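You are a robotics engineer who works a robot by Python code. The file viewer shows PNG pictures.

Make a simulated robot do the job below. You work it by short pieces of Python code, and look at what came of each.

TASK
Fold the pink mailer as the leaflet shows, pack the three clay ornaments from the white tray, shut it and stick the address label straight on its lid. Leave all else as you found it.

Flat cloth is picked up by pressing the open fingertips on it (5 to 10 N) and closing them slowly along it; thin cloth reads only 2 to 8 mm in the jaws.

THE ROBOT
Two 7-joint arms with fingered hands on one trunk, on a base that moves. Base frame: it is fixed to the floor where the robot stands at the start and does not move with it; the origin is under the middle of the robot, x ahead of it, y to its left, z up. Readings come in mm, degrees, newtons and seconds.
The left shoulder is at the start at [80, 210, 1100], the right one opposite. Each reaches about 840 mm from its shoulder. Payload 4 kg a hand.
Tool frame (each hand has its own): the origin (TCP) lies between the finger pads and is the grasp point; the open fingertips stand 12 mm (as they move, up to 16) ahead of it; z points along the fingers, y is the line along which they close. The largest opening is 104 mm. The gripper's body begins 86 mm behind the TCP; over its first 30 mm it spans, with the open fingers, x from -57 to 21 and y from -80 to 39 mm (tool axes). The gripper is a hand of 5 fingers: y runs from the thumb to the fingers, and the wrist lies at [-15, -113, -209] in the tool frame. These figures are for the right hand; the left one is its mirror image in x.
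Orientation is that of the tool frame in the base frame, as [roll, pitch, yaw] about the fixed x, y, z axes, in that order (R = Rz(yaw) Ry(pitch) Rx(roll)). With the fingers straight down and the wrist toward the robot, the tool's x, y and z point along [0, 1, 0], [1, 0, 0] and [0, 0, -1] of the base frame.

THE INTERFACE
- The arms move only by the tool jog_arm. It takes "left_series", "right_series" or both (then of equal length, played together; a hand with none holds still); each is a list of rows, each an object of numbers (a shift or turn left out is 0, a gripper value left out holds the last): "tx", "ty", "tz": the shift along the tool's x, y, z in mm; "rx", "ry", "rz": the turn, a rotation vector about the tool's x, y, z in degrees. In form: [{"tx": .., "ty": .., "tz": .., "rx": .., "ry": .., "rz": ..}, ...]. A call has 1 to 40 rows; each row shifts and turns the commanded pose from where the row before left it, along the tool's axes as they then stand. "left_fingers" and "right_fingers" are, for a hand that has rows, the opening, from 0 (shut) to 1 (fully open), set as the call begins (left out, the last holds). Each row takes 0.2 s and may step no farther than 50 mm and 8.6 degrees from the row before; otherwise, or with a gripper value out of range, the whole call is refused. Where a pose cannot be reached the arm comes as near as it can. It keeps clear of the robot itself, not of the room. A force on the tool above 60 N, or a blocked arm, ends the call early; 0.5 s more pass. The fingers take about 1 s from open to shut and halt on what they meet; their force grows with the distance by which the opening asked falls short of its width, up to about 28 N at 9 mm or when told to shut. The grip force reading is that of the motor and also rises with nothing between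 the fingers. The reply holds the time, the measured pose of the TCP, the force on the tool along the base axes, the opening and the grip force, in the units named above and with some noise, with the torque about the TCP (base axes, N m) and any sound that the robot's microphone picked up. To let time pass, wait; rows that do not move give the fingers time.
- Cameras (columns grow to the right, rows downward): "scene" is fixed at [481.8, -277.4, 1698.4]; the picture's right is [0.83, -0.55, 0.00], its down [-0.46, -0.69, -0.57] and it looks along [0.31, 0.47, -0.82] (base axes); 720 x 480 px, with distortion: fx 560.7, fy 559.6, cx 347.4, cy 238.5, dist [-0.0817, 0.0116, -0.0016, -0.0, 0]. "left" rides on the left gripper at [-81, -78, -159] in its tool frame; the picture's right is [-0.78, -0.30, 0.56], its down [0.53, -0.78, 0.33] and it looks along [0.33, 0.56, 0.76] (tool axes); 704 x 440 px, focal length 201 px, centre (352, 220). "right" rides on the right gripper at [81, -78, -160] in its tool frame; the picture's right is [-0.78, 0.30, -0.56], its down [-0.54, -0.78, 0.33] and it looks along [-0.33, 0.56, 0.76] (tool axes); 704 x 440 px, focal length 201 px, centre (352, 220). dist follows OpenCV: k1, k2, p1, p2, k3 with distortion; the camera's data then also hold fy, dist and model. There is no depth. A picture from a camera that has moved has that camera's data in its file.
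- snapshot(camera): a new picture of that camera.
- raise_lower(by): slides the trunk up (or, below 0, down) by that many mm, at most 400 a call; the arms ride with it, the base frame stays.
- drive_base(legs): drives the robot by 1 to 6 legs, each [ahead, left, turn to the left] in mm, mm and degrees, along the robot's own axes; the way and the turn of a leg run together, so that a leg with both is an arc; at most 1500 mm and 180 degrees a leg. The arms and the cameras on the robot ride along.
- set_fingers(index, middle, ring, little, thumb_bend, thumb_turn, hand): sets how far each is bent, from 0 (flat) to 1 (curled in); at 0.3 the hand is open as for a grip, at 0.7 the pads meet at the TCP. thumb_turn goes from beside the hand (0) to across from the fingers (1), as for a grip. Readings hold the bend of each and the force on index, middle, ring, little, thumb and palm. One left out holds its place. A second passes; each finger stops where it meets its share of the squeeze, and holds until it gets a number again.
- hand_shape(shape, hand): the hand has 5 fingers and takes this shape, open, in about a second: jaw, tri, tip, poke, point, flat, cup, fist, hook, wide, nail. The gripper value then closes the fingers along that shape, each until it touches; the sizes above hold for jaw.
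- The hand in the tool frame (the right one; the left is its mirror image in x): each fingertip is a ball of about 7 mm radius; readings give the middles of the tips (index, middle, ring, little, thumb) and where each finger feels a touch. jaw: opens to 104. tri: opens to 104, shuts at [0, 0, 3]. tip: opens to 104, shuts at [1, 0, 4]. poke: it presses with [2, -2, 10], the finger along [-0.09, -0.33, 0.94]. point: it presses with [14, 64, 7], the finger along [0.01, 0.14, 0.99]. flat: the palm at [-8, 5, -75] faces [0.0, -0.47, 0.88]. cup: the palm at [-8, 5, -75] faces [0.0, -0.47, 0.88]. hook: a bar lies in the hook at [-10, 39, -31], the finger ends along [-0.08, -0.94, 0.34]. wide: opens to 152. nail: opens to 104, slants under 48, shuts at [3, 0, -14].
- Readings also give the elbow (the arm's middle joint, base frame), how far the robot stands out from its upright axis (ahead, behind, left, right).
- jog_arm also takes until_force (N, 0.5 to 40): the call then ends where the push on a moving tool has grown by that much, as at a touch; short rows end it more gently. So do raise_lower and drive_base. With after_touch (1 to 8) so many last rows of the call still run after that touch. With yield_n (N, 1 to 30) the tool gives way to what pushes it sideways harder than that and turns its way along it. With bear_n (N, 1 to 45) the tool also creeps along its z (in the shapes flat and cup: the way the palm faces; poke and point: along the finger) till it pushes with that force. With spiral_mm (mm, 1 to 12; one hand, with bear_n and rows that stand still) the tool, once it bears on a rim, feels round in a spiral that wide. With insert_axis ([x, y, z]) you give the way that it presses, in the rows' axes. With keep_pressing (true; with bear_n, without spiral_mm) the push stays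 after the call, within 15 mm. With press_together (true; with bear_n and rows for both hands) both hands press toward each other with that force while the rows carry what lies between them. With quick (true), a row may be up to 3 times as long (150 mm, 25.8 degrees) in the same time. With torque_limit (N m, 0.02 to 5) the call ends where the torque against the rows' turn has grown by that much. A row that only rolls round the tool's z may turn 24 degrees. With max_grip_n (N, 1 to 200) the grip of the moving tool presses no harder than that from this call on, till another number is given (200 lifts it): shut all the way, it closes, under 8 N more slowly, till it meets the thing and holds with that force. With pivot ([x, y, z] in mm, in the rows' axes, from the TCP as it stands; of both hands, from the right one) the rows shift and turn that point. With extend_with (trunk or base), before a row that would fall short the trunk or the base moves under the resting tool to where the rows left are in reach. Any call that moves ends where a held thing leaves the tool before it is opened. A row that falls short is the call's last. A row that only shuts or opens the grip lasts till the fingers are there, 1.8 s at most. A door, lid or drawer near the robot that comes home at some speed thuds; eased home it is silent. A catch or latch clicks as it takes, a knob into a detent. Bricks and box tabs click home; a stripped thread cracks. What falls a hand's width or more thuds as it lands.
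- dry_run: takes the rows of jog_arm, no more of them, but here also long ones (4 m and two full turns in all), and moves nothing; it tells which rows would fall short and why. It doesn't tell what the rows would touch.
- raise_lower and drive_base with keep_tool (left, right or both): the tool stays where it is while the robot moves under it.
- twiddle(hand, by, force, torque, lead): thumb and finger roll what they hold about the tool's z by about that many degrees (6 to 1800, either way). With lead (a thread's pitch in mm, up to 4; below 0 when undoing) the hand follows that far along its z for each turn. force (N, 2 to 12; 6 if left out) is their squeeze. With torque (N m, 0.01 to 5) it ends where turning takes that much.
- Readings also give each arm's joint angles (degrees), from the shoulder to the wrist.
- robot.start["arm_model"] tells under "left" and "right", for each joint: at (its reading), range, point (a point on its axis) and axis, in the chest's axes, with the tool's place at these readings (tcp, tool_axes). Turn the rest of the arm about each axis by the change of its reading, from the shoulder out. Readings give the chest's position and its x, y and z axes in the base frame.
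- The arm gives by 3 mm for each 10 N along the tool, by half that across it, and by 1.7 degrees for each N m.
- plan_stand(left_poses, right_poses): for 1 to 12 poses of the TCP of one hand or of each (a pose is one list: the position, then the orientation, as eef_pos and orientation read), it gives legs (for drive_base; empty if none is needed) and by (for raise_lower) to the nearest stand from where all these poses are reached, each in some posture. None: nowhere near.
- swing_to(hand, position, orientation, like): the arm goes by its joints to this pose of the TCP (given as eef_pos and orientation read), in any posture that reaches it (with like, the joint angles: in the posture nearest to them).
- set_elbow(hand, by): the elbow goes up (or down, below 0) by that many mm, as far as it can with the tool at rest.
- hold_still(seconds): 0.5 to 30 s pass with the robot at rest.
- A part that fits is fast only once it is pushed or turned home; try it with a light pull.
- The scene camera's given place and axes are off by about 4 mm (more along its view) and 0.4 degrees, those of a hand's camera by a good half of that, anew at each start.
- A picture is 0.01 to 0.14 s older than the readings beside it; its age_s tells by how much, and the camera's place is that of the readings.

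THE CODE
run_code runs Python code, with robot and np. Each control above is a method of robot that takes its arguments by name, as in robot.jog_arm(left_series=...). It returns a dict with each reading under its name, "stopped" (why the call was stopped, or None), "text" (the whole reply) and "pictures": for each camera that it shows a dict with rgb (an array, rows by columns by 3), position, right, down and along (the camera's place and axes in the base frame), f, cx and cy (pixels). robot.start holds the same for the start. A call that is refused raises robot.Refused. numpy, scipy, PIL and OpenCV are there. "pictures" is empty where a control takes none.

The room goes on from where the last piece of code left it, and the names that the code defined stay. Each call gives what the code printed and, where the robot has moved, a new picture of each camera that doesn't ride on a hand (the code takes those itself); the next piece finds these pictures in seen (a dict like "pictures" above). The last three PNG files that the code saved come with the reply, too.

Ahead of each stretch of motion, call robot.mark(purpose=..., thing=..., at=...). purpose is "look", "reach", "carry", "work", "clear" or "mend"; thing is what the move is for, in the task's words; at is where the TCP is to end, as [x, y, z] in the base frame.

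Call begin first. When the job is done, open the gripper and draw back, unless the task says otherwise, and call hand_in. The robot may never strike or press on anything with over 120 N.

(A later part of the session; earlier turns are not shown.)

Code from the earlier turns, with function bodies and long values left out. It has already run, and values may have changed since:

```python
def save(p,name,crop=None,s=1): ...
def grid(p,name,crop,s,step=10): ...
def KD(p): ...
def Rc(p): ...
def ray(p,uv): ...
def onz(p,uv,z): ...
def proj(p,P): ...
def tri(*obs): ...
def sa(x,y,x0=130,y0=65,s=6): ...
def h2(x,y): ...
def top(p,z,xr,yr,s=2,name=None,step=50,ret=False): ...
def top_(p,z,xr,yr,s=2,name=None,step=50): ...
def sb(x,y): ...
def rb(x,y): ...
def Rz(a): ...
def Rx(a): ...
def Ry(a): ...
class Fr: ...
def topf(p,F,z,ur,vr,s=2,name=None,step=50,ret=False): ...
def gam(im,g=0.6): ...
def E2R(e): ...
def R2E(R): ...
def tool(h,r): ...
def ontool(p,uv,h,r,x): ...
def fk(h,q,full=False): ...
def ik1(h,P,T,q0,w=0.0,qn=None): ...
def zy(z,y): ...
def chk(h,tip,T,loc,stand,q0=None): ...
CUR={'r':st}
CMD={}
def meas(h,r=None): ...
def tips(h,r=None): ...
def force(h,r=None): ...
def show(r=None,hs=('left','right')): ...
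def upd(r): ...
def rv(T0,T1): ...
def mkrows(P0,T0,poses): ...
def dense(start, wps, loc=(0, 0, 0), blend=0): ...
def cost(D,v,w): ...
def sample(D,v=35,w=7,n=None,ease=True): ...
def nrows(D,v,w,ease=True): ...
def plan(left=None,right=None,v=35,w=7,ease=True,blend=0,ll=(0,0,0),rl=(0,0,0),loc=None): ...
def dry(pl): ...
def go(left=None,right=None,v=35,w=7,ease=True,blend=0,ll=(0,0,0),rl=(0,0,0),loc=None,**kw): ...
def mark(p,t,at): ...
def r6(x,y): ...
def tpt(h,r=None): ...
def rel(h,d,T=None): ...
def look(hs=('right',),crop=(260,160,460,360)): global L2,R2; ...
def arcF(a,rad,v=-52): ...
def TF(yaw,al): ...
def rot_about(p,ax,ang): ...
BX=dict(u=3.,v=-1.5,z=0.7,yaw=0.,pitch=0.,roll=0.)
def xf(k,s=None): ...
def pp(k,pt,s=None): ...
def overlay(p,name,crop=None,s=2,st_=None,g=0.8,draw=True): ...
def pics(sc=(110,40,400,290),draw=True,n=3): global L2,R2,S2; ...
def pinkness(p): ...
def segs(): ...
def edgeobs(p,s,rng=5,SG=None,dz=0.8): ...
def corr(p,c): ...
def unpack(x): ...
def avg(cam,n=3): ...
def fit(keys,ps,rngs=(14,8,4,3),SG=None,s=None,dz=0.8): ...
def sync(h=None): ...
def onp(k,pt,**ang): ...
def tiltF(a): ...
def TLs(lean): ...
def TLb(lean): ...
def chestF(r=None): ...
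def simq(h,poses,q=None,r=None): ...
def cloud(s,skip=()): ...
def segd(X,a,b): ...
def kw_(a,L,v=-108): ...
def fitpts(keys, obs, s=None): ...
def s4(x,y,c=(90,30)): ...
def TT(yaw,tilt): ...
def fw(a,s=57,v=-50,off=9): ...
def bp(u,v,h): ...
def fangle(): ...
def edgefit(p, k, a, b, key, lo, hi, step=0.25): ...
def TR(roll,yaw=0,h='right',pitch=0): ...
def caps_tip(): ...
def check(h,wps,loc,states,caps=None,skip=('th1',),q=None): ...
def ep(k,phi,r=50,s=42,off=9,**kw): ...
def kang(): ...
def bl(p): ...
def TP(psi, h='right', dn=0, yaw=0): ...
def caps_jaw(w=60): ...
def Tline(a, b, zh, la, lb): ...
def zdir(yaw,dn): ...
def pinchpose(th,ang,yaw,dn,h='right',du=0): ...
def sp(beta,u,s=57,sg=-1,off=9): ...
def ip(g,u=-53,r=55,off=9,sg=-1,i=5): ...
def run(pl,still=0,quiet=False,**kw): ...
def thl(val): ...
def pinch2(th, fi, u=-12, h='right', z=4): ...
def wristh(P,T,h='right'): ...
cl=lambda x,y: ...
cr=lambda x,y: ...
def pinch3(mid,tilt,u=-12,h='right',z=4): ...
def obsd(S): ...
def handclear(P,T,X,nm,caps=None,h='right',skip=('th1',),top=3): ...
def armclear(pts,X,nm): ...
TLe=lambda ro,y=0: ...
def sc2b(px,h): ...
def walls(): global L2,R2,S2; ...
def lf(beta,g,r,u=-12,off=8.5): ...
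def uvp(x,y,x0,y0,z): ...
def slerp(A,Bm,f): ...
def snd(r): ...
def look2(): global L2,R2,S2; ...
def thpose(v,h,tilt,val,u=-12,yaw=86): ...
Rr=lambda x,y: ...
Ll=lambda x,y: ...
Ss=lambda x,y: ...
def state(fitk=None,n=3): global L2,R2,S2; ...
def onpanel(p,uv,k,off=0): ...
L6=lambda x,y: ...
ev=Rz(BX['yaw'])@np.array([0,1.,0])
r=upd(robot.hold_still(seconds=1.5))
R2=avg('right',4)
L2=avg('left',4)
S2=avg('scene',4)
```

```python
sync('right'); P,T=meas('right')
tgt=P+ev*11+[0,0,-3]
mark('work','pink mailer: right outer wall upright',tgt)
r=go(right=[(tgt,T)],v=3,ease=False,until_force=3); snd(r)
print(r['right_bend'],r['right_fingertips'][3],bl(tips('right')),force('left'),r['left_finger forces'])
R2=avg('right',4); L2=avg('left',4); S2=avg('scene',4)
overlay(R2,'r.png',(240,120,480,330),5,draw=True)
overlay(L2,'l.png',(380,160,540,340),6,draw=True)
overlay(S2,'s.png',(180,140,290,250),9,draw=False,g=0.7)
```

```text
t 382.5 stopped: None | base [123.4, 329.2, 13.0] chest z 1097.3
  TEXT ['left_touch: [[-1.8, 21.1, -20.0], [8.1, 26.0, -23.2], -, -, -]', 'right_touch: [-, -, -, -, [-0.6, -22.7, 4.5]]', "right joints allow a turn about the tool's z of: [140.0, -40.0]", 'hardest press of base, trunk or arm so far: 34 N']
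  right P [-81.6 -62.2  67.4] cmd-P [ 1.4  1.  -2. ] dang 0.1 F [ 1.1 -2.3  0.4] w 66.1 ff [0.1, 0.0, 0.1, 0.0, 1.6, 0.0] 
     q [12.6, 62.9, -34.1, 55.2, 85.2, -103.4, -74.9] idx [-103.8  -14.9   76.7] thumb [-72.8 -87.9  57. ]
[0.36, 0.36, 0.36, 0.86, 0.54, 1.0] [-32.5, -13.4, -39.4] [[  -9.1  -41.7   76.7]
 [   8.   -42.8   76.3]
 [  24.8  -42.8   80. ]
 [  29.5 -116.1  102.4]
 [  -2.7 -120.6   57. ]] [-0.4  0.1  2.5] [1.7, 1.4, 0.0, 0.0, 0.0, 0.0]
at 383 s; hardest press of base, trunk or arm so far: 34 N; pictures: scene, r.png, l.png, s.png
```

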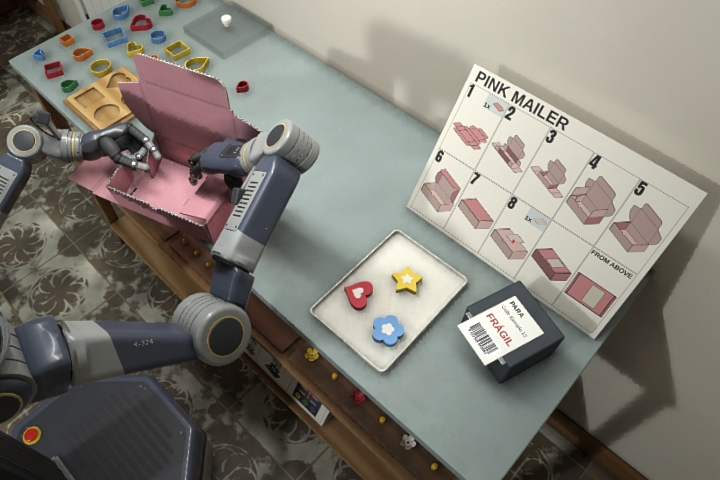

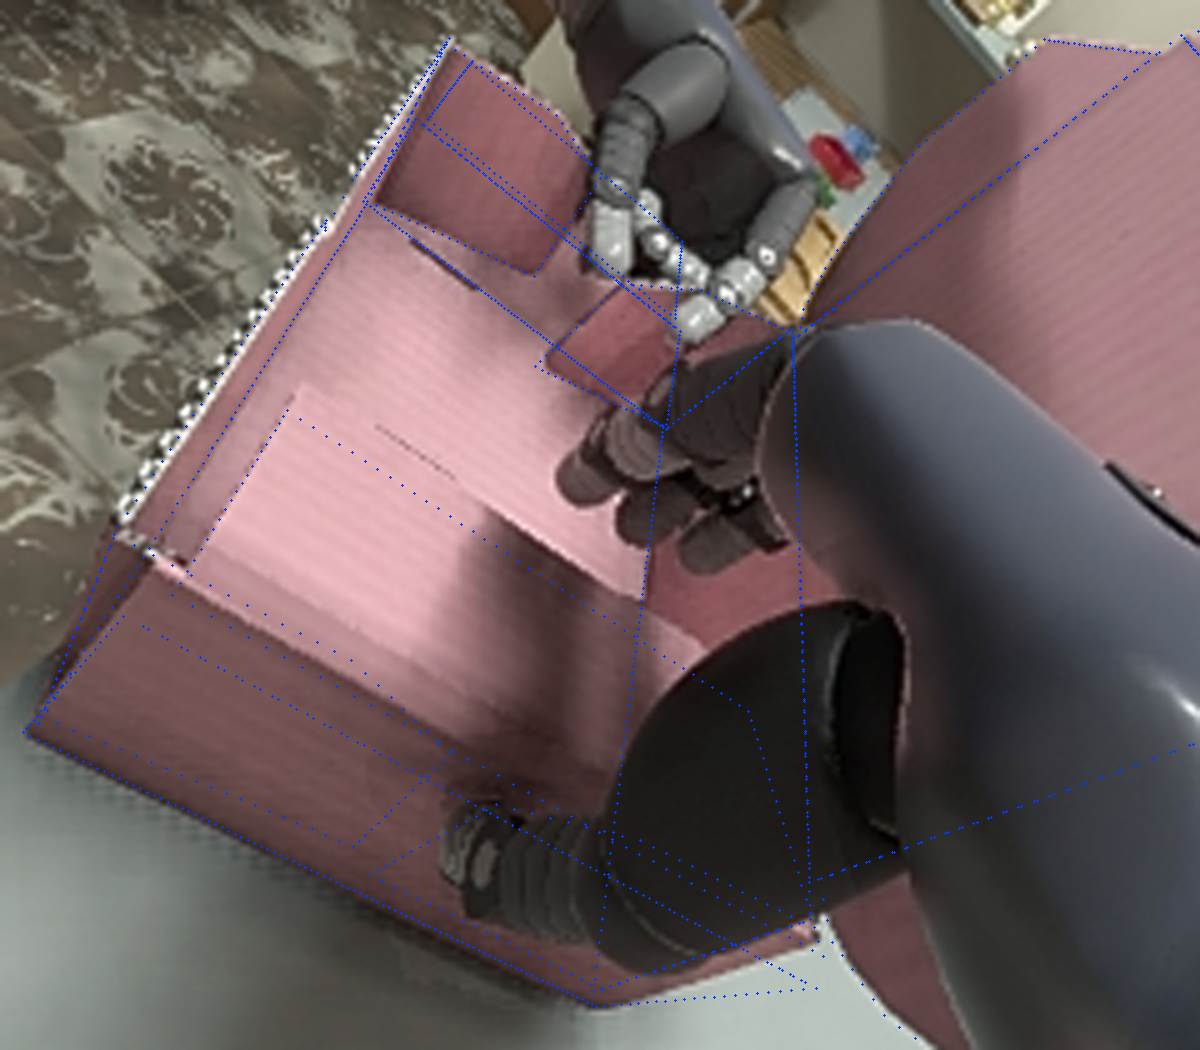

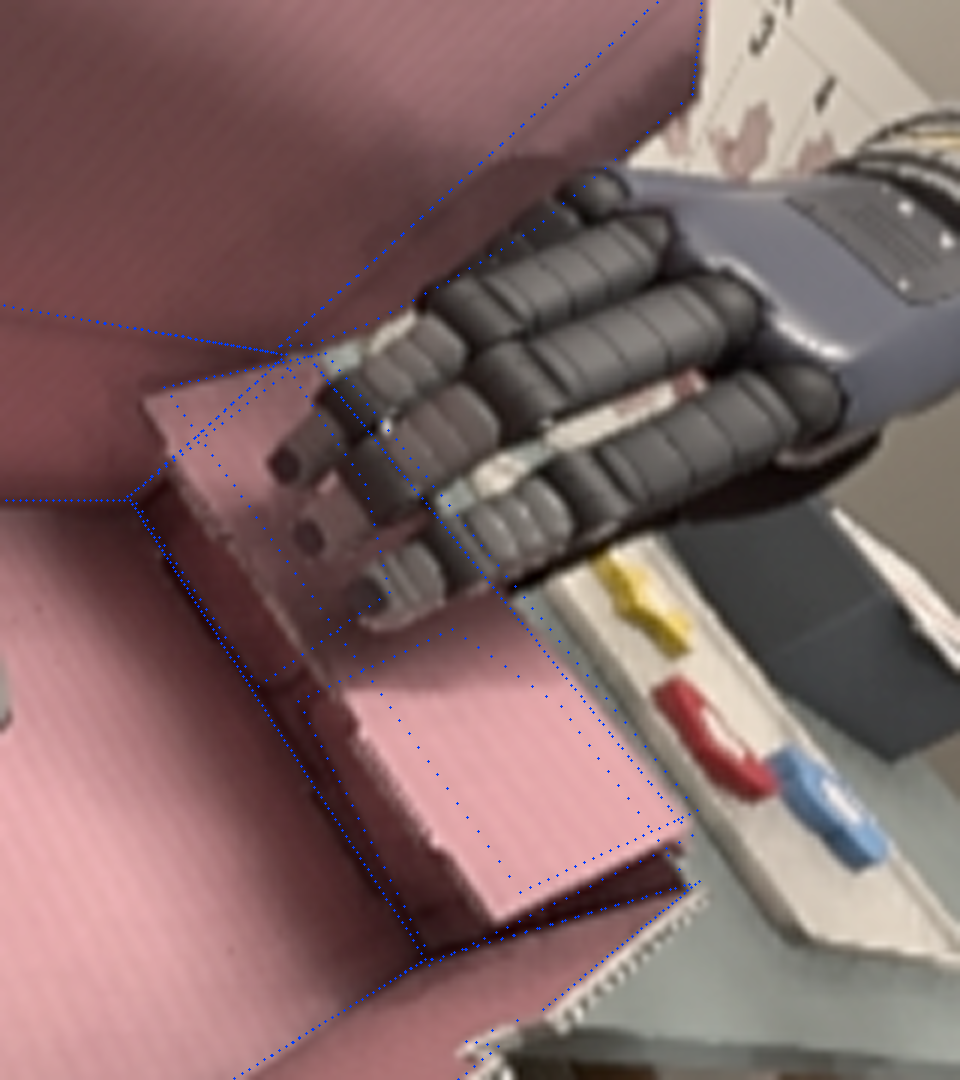

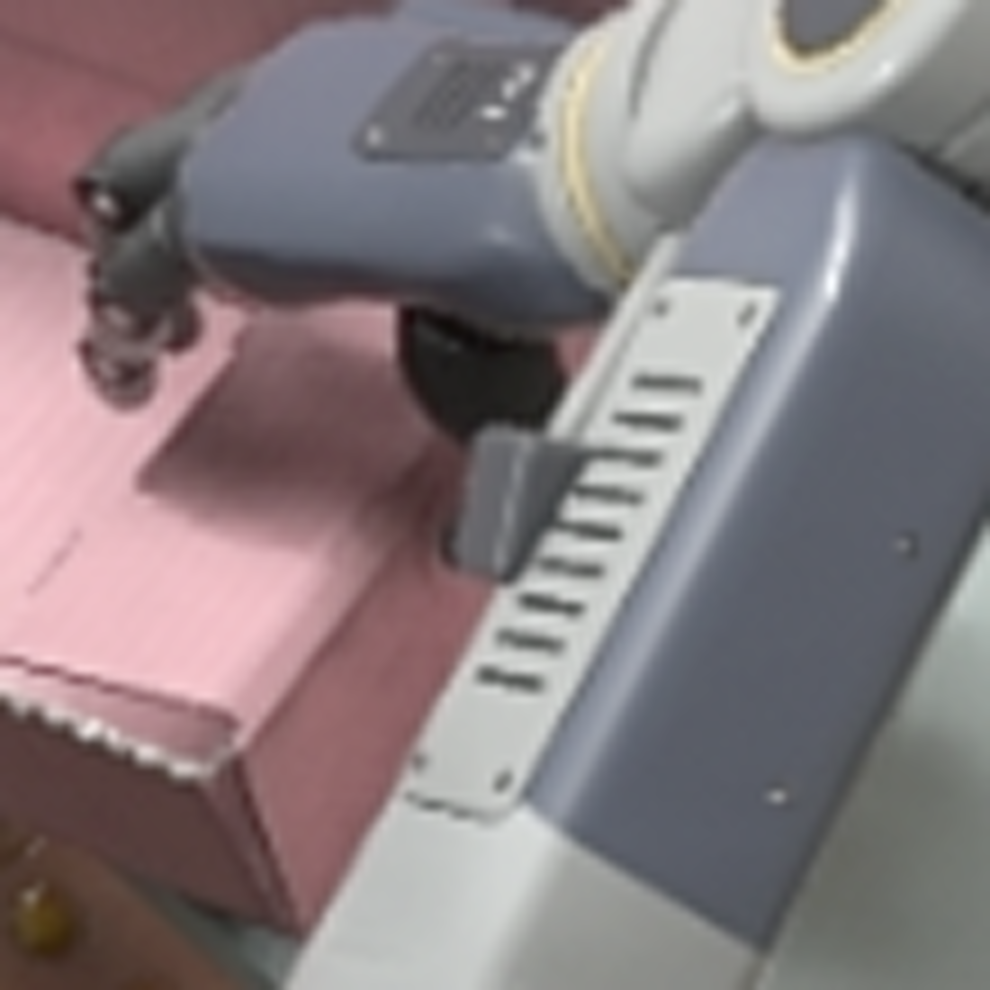

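```python
P,T=CMD['right']; Pm=meas('right')[0]
tgt=P+[0,0,-24]+ev*0.5
mark('work','pink mailer: press the right ridge flat',tgt)
r=go(right=[(tgt,T)],v=5,ease=False,until_force=8); snd(r)
print(r['right_bend'],r['right_fingertips'][3],bl(tips('right')),force('left'),r['left_finger forces'])
def look3(draw=True):
    global R2,L2,S2
    R2=avg('right',4); L2=avg('left',4); S2=avg('scene',4)
    overlay(R2,'r.png',(240,120,480,330),5,draw=draw)
    overlay(L2,'l.png',(380,180,540,360),6,draw=draw,g=0.6)
    overlay(S2,'s.png',(170,140,280,250),9,draw=False,g=0.7)
look3()
```

```text
t 384.0 stopped: None | base [123.4, 329.2, 13.0] chest z 1097.4
  TEXT ['left_touch: [[-1.6, 21.1, -20.2], [7.5, 25.9, -22.4], -, -, -]', 'right_touch: [-, -, -, [-36.7, -6.3, -32.4], [1.0, -22.3, 4.9]]', "right joints allow a turn about the tool's z of: [250.0, -40.0]", 'hardest press of base, trunk or arm so far: 34 N']
  right P [-79.9 -61.2  44.3] cmd-P [-0.4  0.6 -2.9] dang 0.5 F [ 0.6 -1.2  5.5] w 66.1 ff [0.0, 0.1, 0.1, 4.9, 2.1, 0.0] 
     q [12.6, 60.8, -34.5, 54.3, 83.9, -101.9, -77.9] idx [-102.3  -14.    53.5] thumb [-71.8 -86.6  33.2]
[0.36, 0.36, 0.36, 0.86, 0.54, 1.0] [-33.1, -13.0, -40.8] [[  -7.4  -41.3   53.5]
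 [   9.7  -42.4   53.3]
 [  26.5  -42.4   57.1]
 [  31.7 -115.6   81. ]
 [  -1.4 -119.8   33.2]] [-0.2  1.6  0.7] [1.4, 1.3, 0.0, 0.0, 0.1, 0.1]
at 384 s; hardest press of base, trunk or arm so far: 34 N; pictures: scene, r.png, l.png, s.png
```

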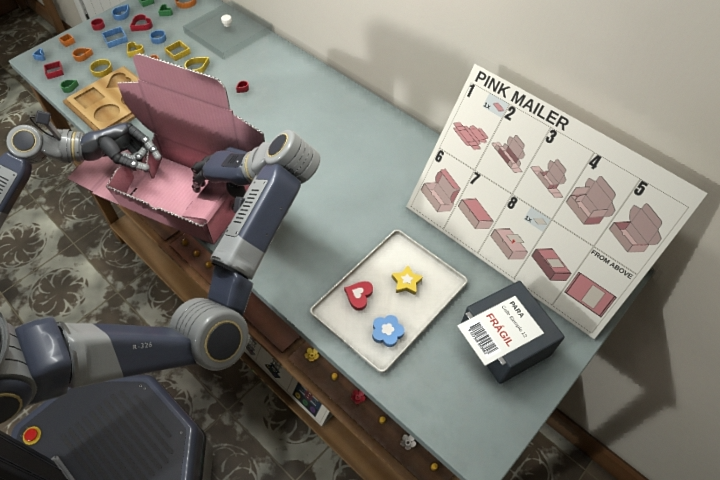

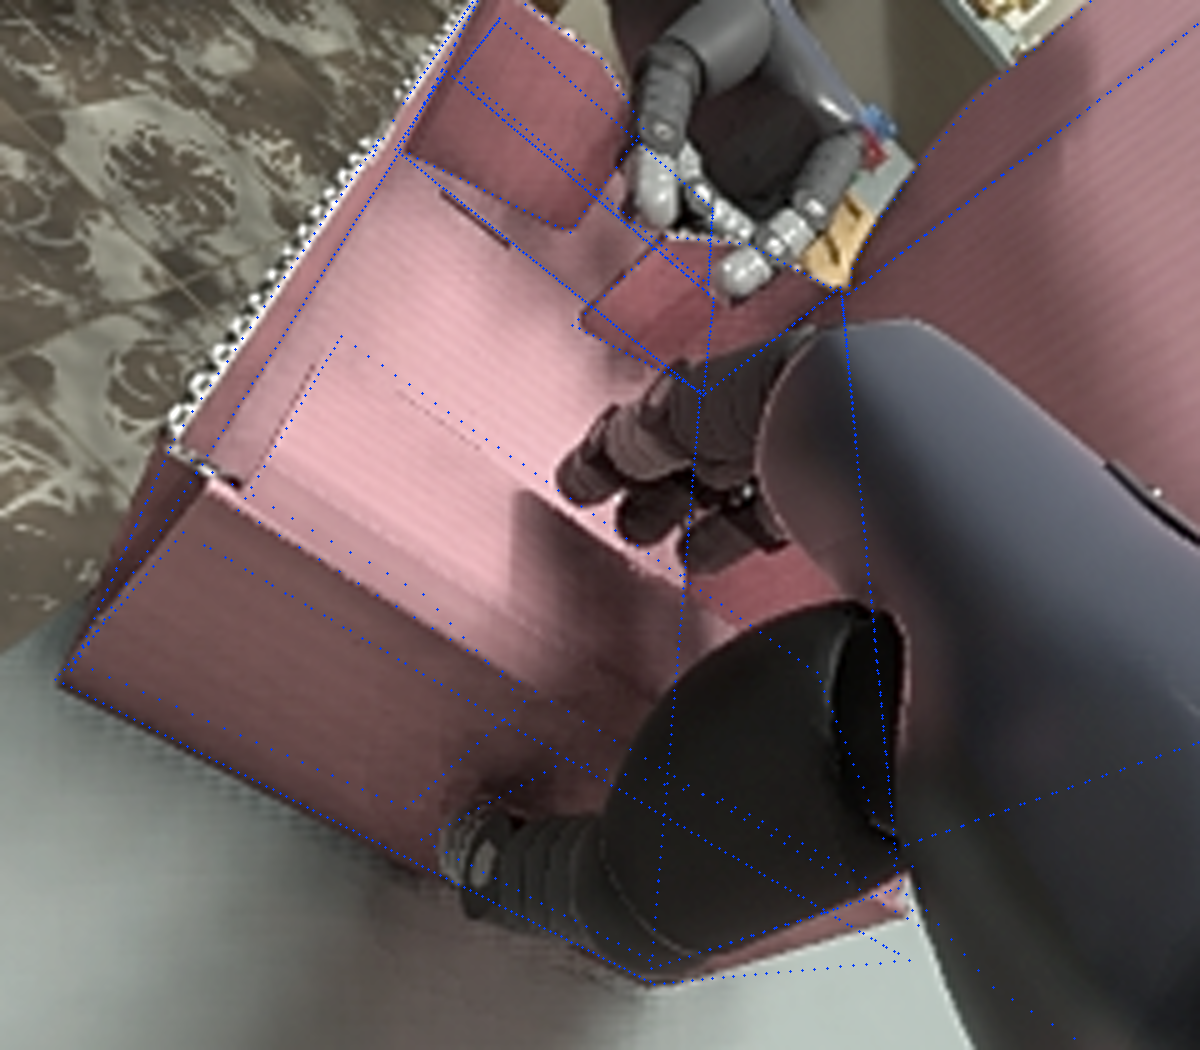

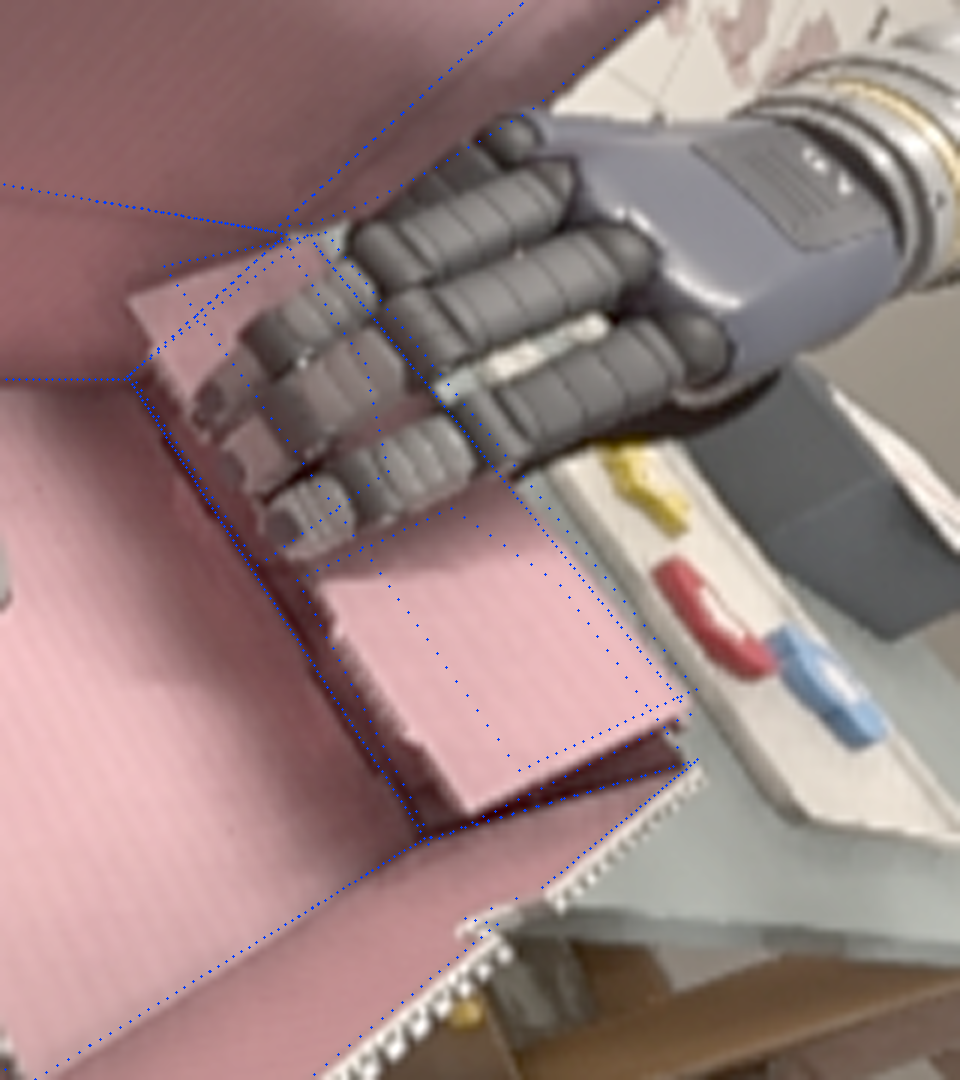

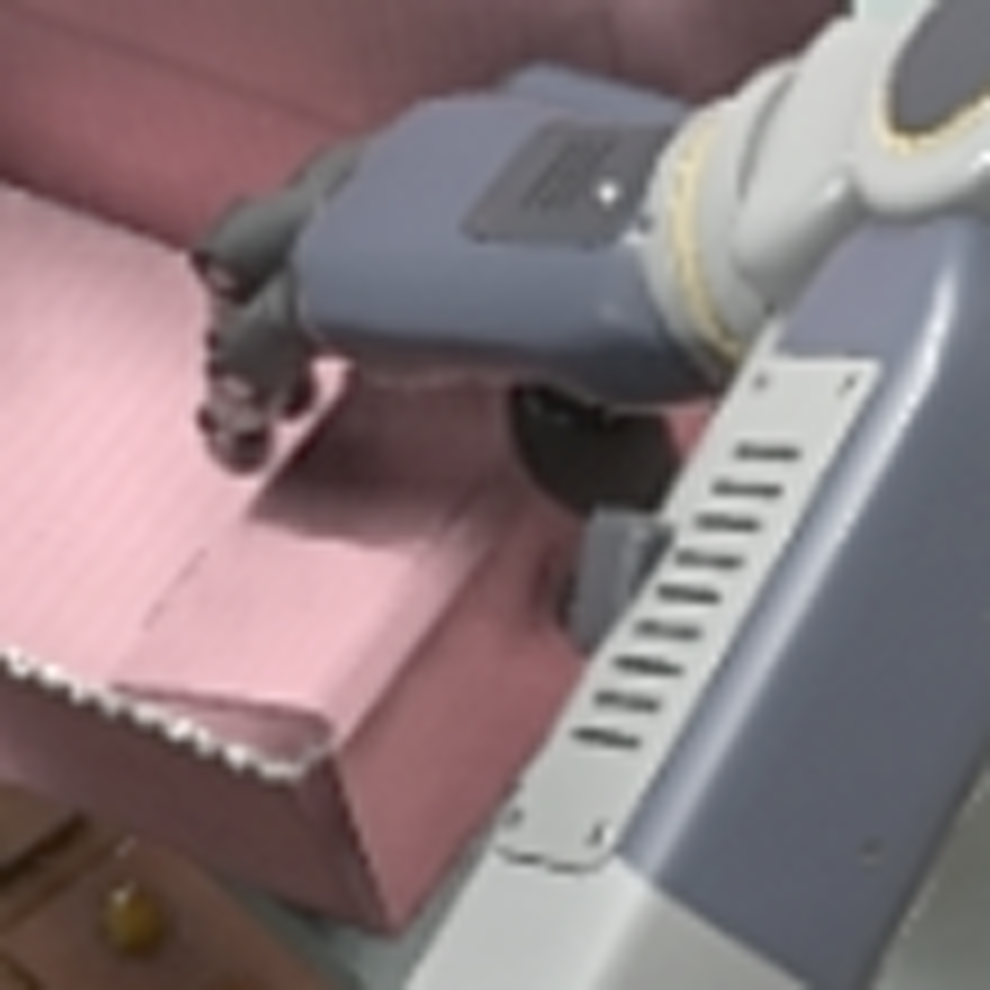

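```python
P,T=CMD['right']
tgt=P+[0,0,-6]
r=go(right=[(tgt,T)],v=2,ease=False,still=2); snd(r)
def touchb(h,r=None):
    r=r or CUR['r']; P,T=meas(h,r); return [None if t is None else bl(P+T@np.array(t)).round(1) for t in r[h+'_touch']]
print(r['right_bend'],r['right_fingertips'][3],bl(tips('right')),touchb('right'),force('left'),r['left_finger forces'])
look3()
```

```text
t 385.4 stopped: None | base [123.4, 329.2, 13.0] chest z 1097.1
  TEXT ['left_touch: [[-1.8, 21.0, -20.2], [8.8, 25.4, -22.7], -, -, -]', 'right_touch: [-, -, -, [-35.7, -8.7, -33.7], [0.3, -24.0, 5.7]]', "right joints allow a turn about the tool's z of: [150.0, -40.0]", 'hardest press of base, trunk or arm so far: 34 N']
  right P [-78.8 -60.2  42.5] cmd-P [-1.6 -0.4 -7.1] dang 1.1 F [ 1.2 -0.7 11.4] w 66.8 ff [0.0, 0.0, 0.1, 11.5, 1.9, 0.1] 
     q [12.7, 60.5, -34.6, 54.6, 83.6, -101.5, -78.4] idx [-101.2  -13.1   51.5] thumb [-70.5 -86.2  31.3]
[0.36, 0.36, 0.36, 0.87, 0.54, 1.0] [-33.0, -13.6, -42.2] [[  -6.1  -40.7   51.5]
 [  11.   -41.8   51.4]
 [  27.8  -41.8   55.4]
 [  32.6 -115.8   80.8]
 [   0.  -119.8   31.3]] [None, None, None, array([  35.4, -109. ,   73.8]), array([   0.2, -114.4,   31.2])] [ 0.3 -0.5  0.8] [1.0, 1.0, 0.0, 0.0, 0.2, 0.0]
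at 385 s; hardest press of base, trunk or arm so far: 34 N; pictures: scene, r.png, l.png, s.png
```

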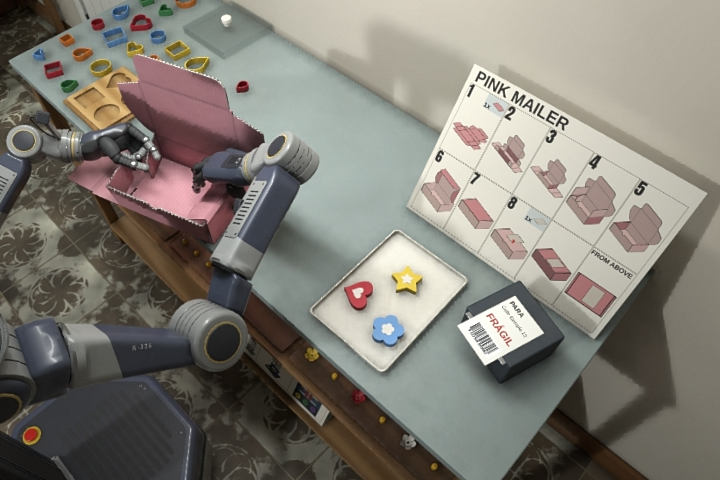

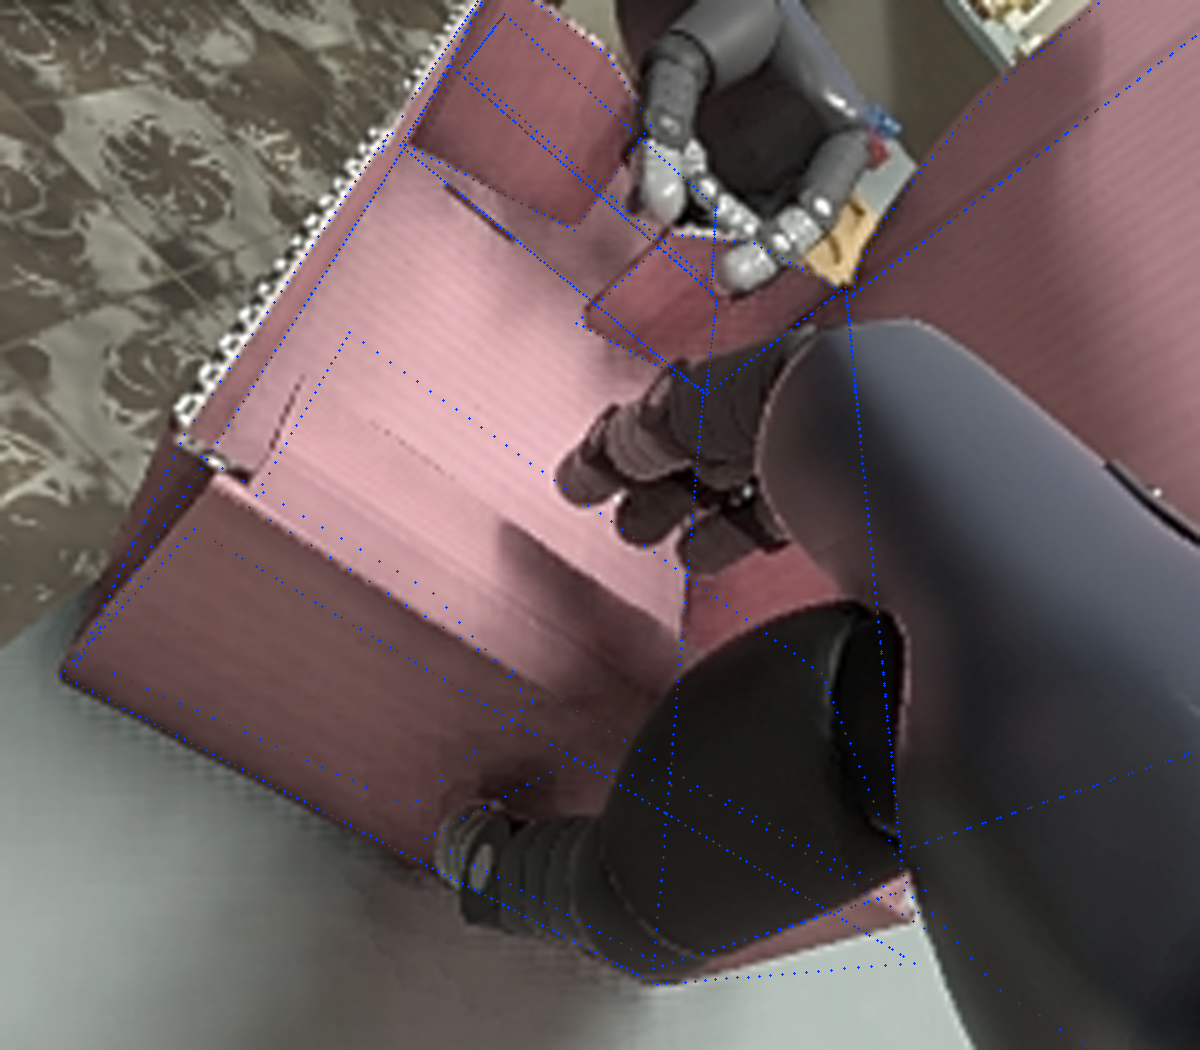

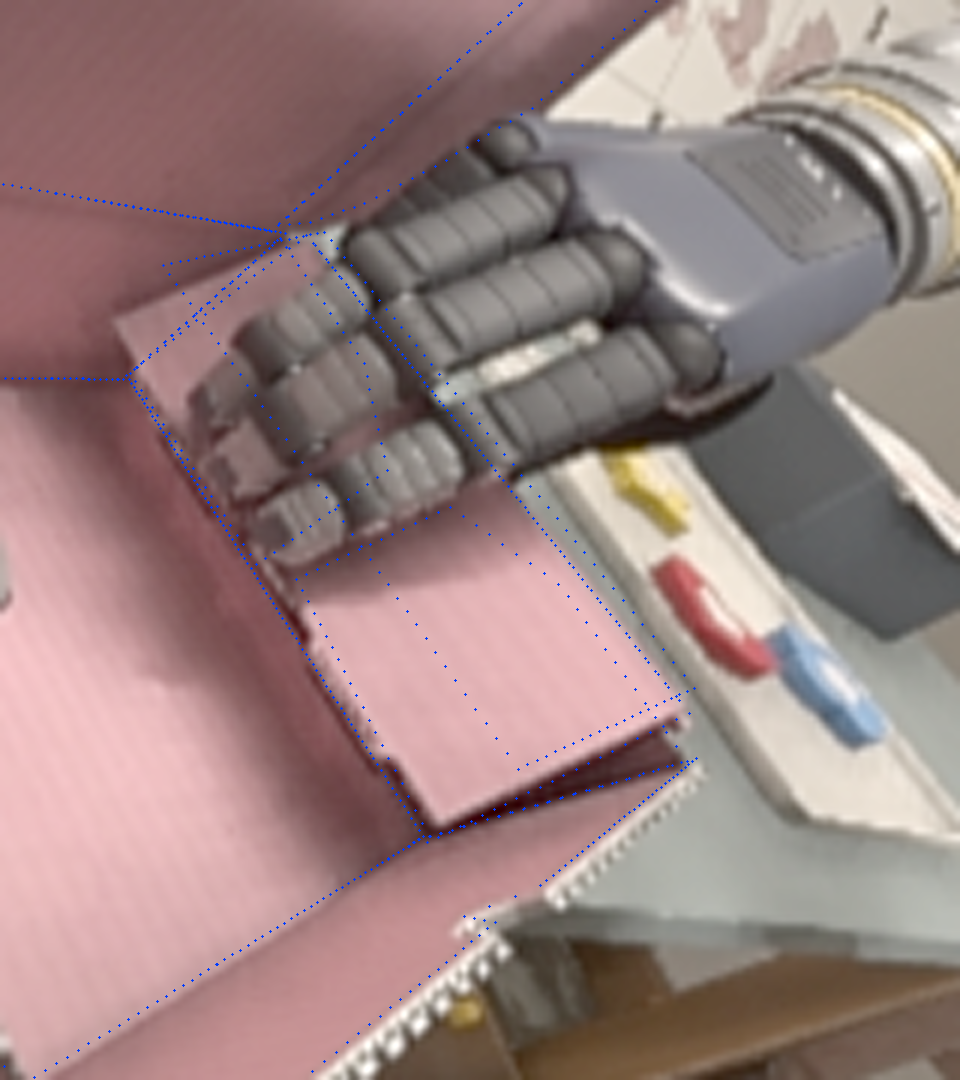

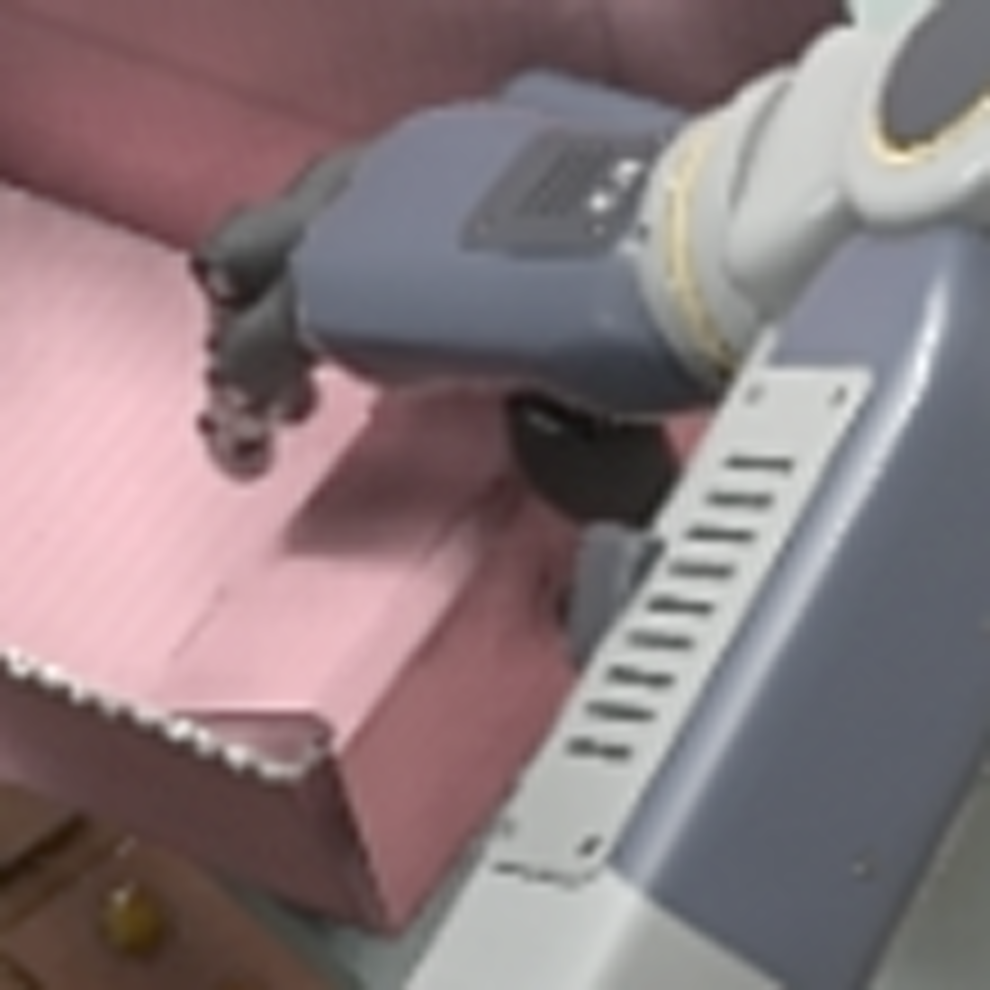

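```python
mark('work','pink mailer: roll the right inner wall home',meas('right')[0])
r=upd(robot.set_fingers(index=0.74,middle=0.74,ring=0.72,hand='right')); show(r,['right']); snd(r)
print(r['right_bend'],bl(tips('right')),touchb('right'))
look3(False)
```

```text
t 386.7 stopped: None | base [123.4, 329.2, 13.0] chest z 1097.1
  TEXT ['left_touch: [[-1.8, 19.4, -19.6], [7.9, 26.4, -23.1], -, -, -]', 'right_touch: [[9.0, 23.3, 9.9], -, -, [-35.7, -8.0, -34.5], [0.0, -23.9, 5.1]]', 'hardest press of base, trunk or arm so far: 34 N']
  right P [-79.3 -60.8  42.8] cmd-P [-1.   0.2 -7.4] dang 1.0 F [ 1.1 -1.4 10.9] w 44.1 ff [0.4, 0.1, 0.0, 9.8, 2.3, 0.0] 
     q [12.7, 60.4, -34.6, 54.6, 83.6, -101.5, -78.4] idx [-97.2 -36.1  42.9] thumb [-71.1 -86.8  31.5]
[0.51, 0.52, 0.54, 0.86, 0.55, 1.0] [[  -9.5  -63.8   42.9]
 [  11.   -62.8   46.6]
 [  29.3  -66.1   49.3]
 [  31.  -117.2   81. ]
 [  -0.7 -120.2   31.5]] [array([ -9.3, -67.9,  38.7]), None, None, array([  34.7, -109.1,   74.9]), array([  -0.2, -114.8,   32. ])]
at 387 s; hardest press of base, trunk or arm so far: 34 N; pictures: scene, r.png, l.png, s.png
```

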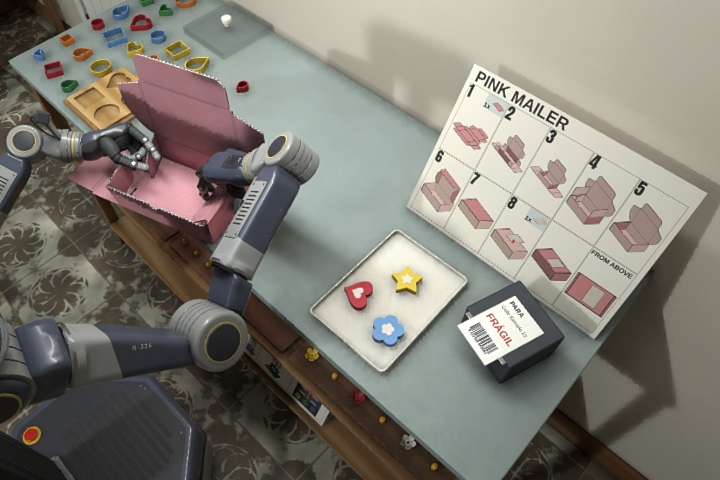

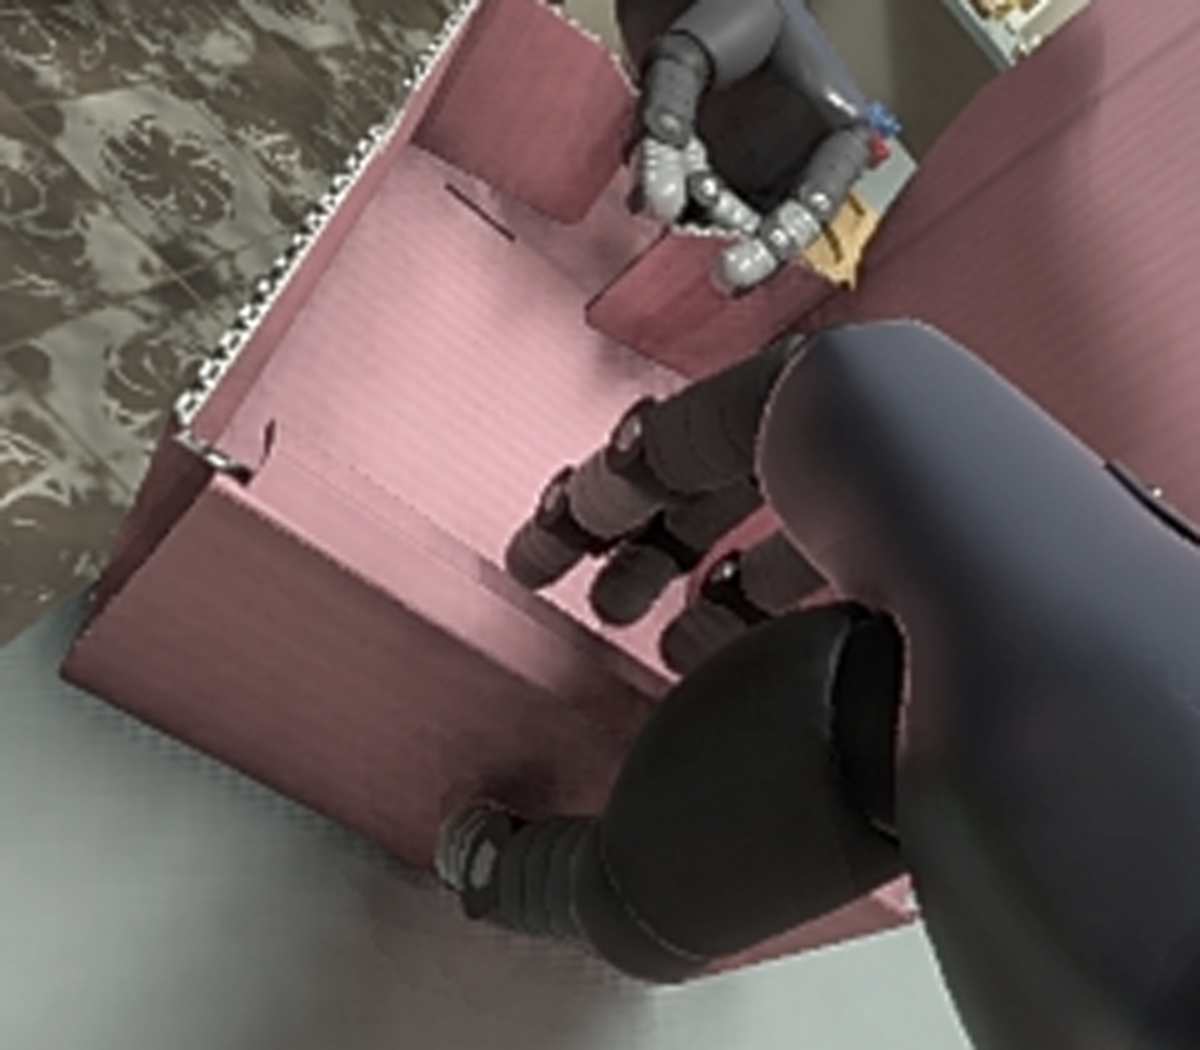

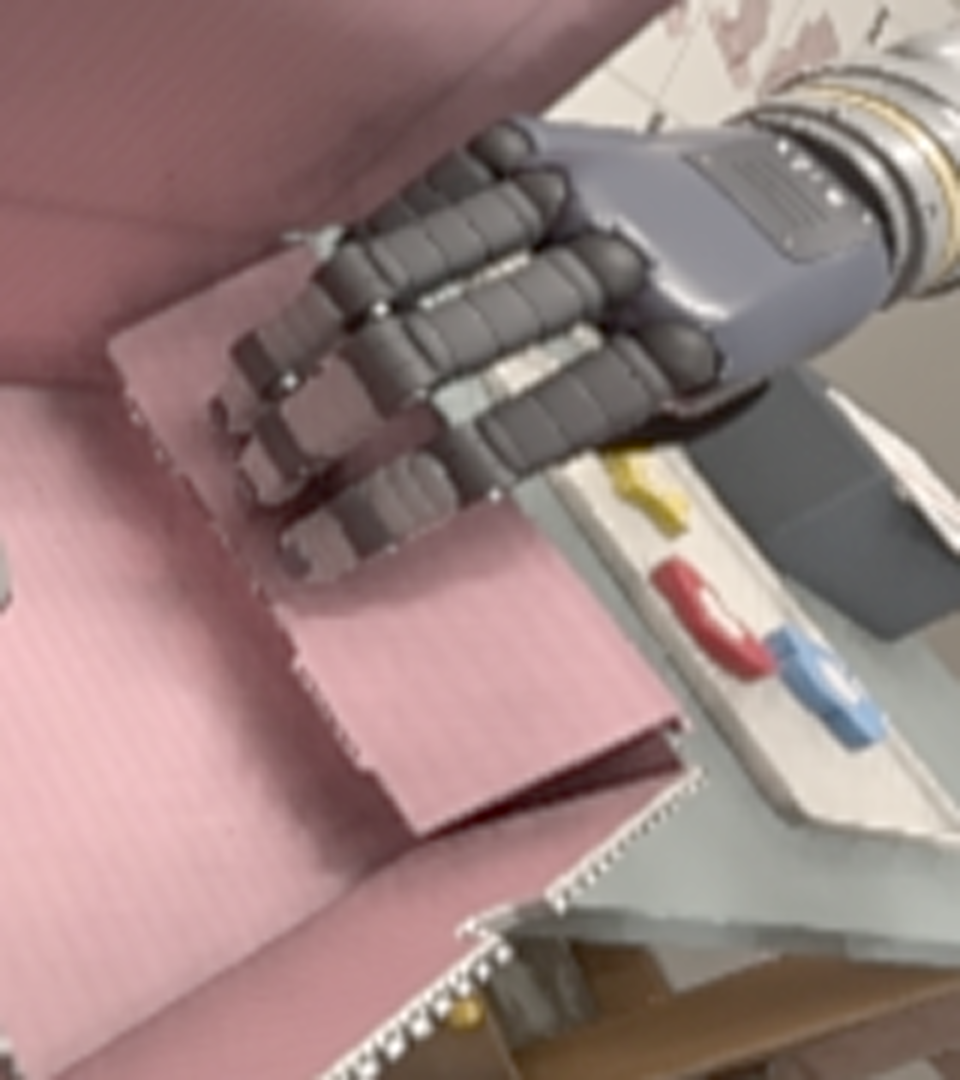

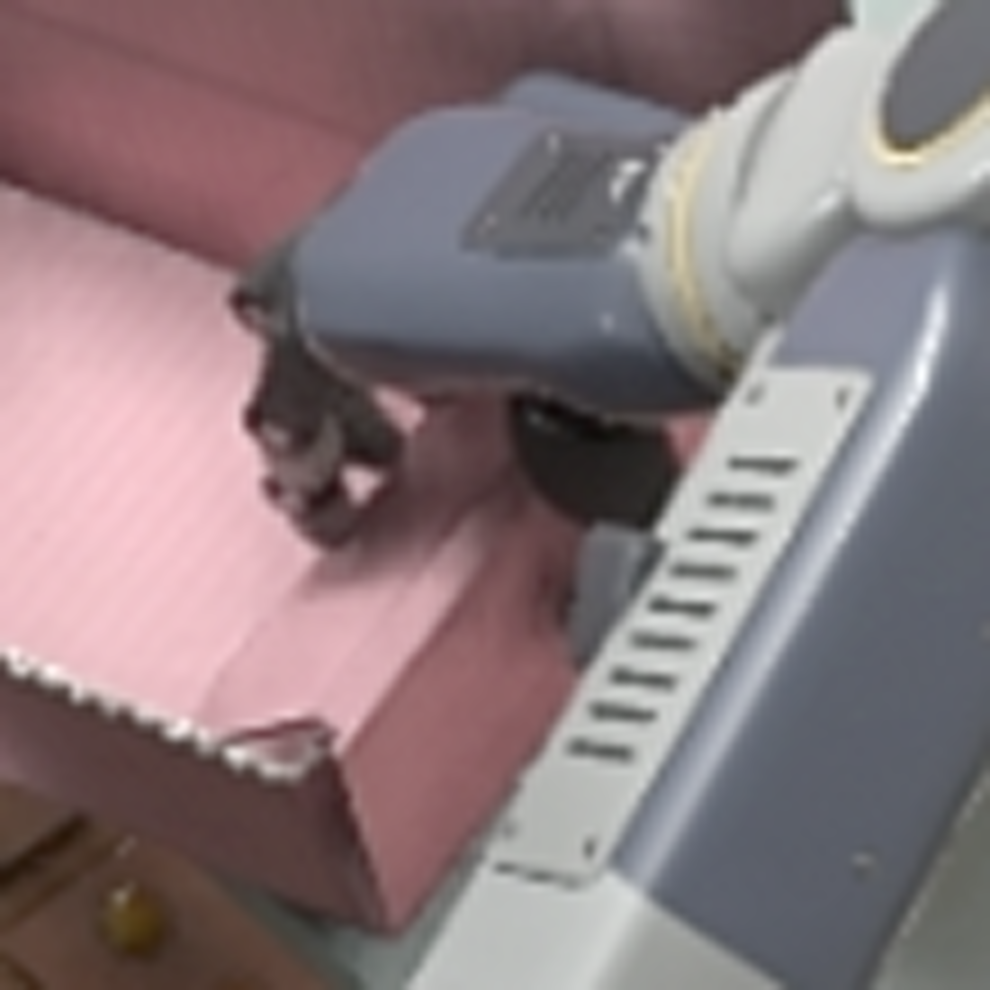

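```python
r=upd(robot.hold_still(seconds=2.5)); show(r,['right']); snd(r)
print(r['right_bend'],bl(tips('right')),touchb('right'))
look3(False)
```

```text
t 389.2 stopped: None | base [123.4, 329.2, 13.0] chest z 1097.1
  TEXT ['left_touch: [[-1.9, 19.9, -20.1], [8.0, 26.3, -23.3], -, -, -]', 'right_touch: [[9.1, 23.3, 9.9], -, -, [-36.0, -7.9, -33.5], [0.5, -23.9, 4.8]]', 'hardest press of base, trunk or arm so far: 34 N']
  right P [-79.4 -60.8  42.8] cmd-P [-0.9  0.2 -7.4] dang 1.0 F [ 1.2 -1.3 11.4] w 43.5 ff [0.3, 0.0, 0.0, 9.8, 2.3, 0.0] 
     q [12.7, 60.4, -34.6, 54.6, 83.6, -101.5, -78.4] idx [-97.3 -36.1  42.9] thumb [-71.2 -86.8  31.5]
[0.52, 0.52, 0.54, 0.86, 0.55, 1.0] [[  -9.6  -63.7   42.9]
 [  11.6  -62.2   46.7]
 [  29.5  -66.4   48.8]
 [  30.4 -115.6   81.3]
 [  -0.8 -120.1   31.5]] [array([ -9.5, -67.8,  38.7]), None, None, array([  35. , -108.7,   74. ]), array([  -0.8, -114.9,   32.3])]
at 389 s; hardest press of base, trunk or arm so far: 34 N; pictures: scene, r.png, l.png, s.png
```

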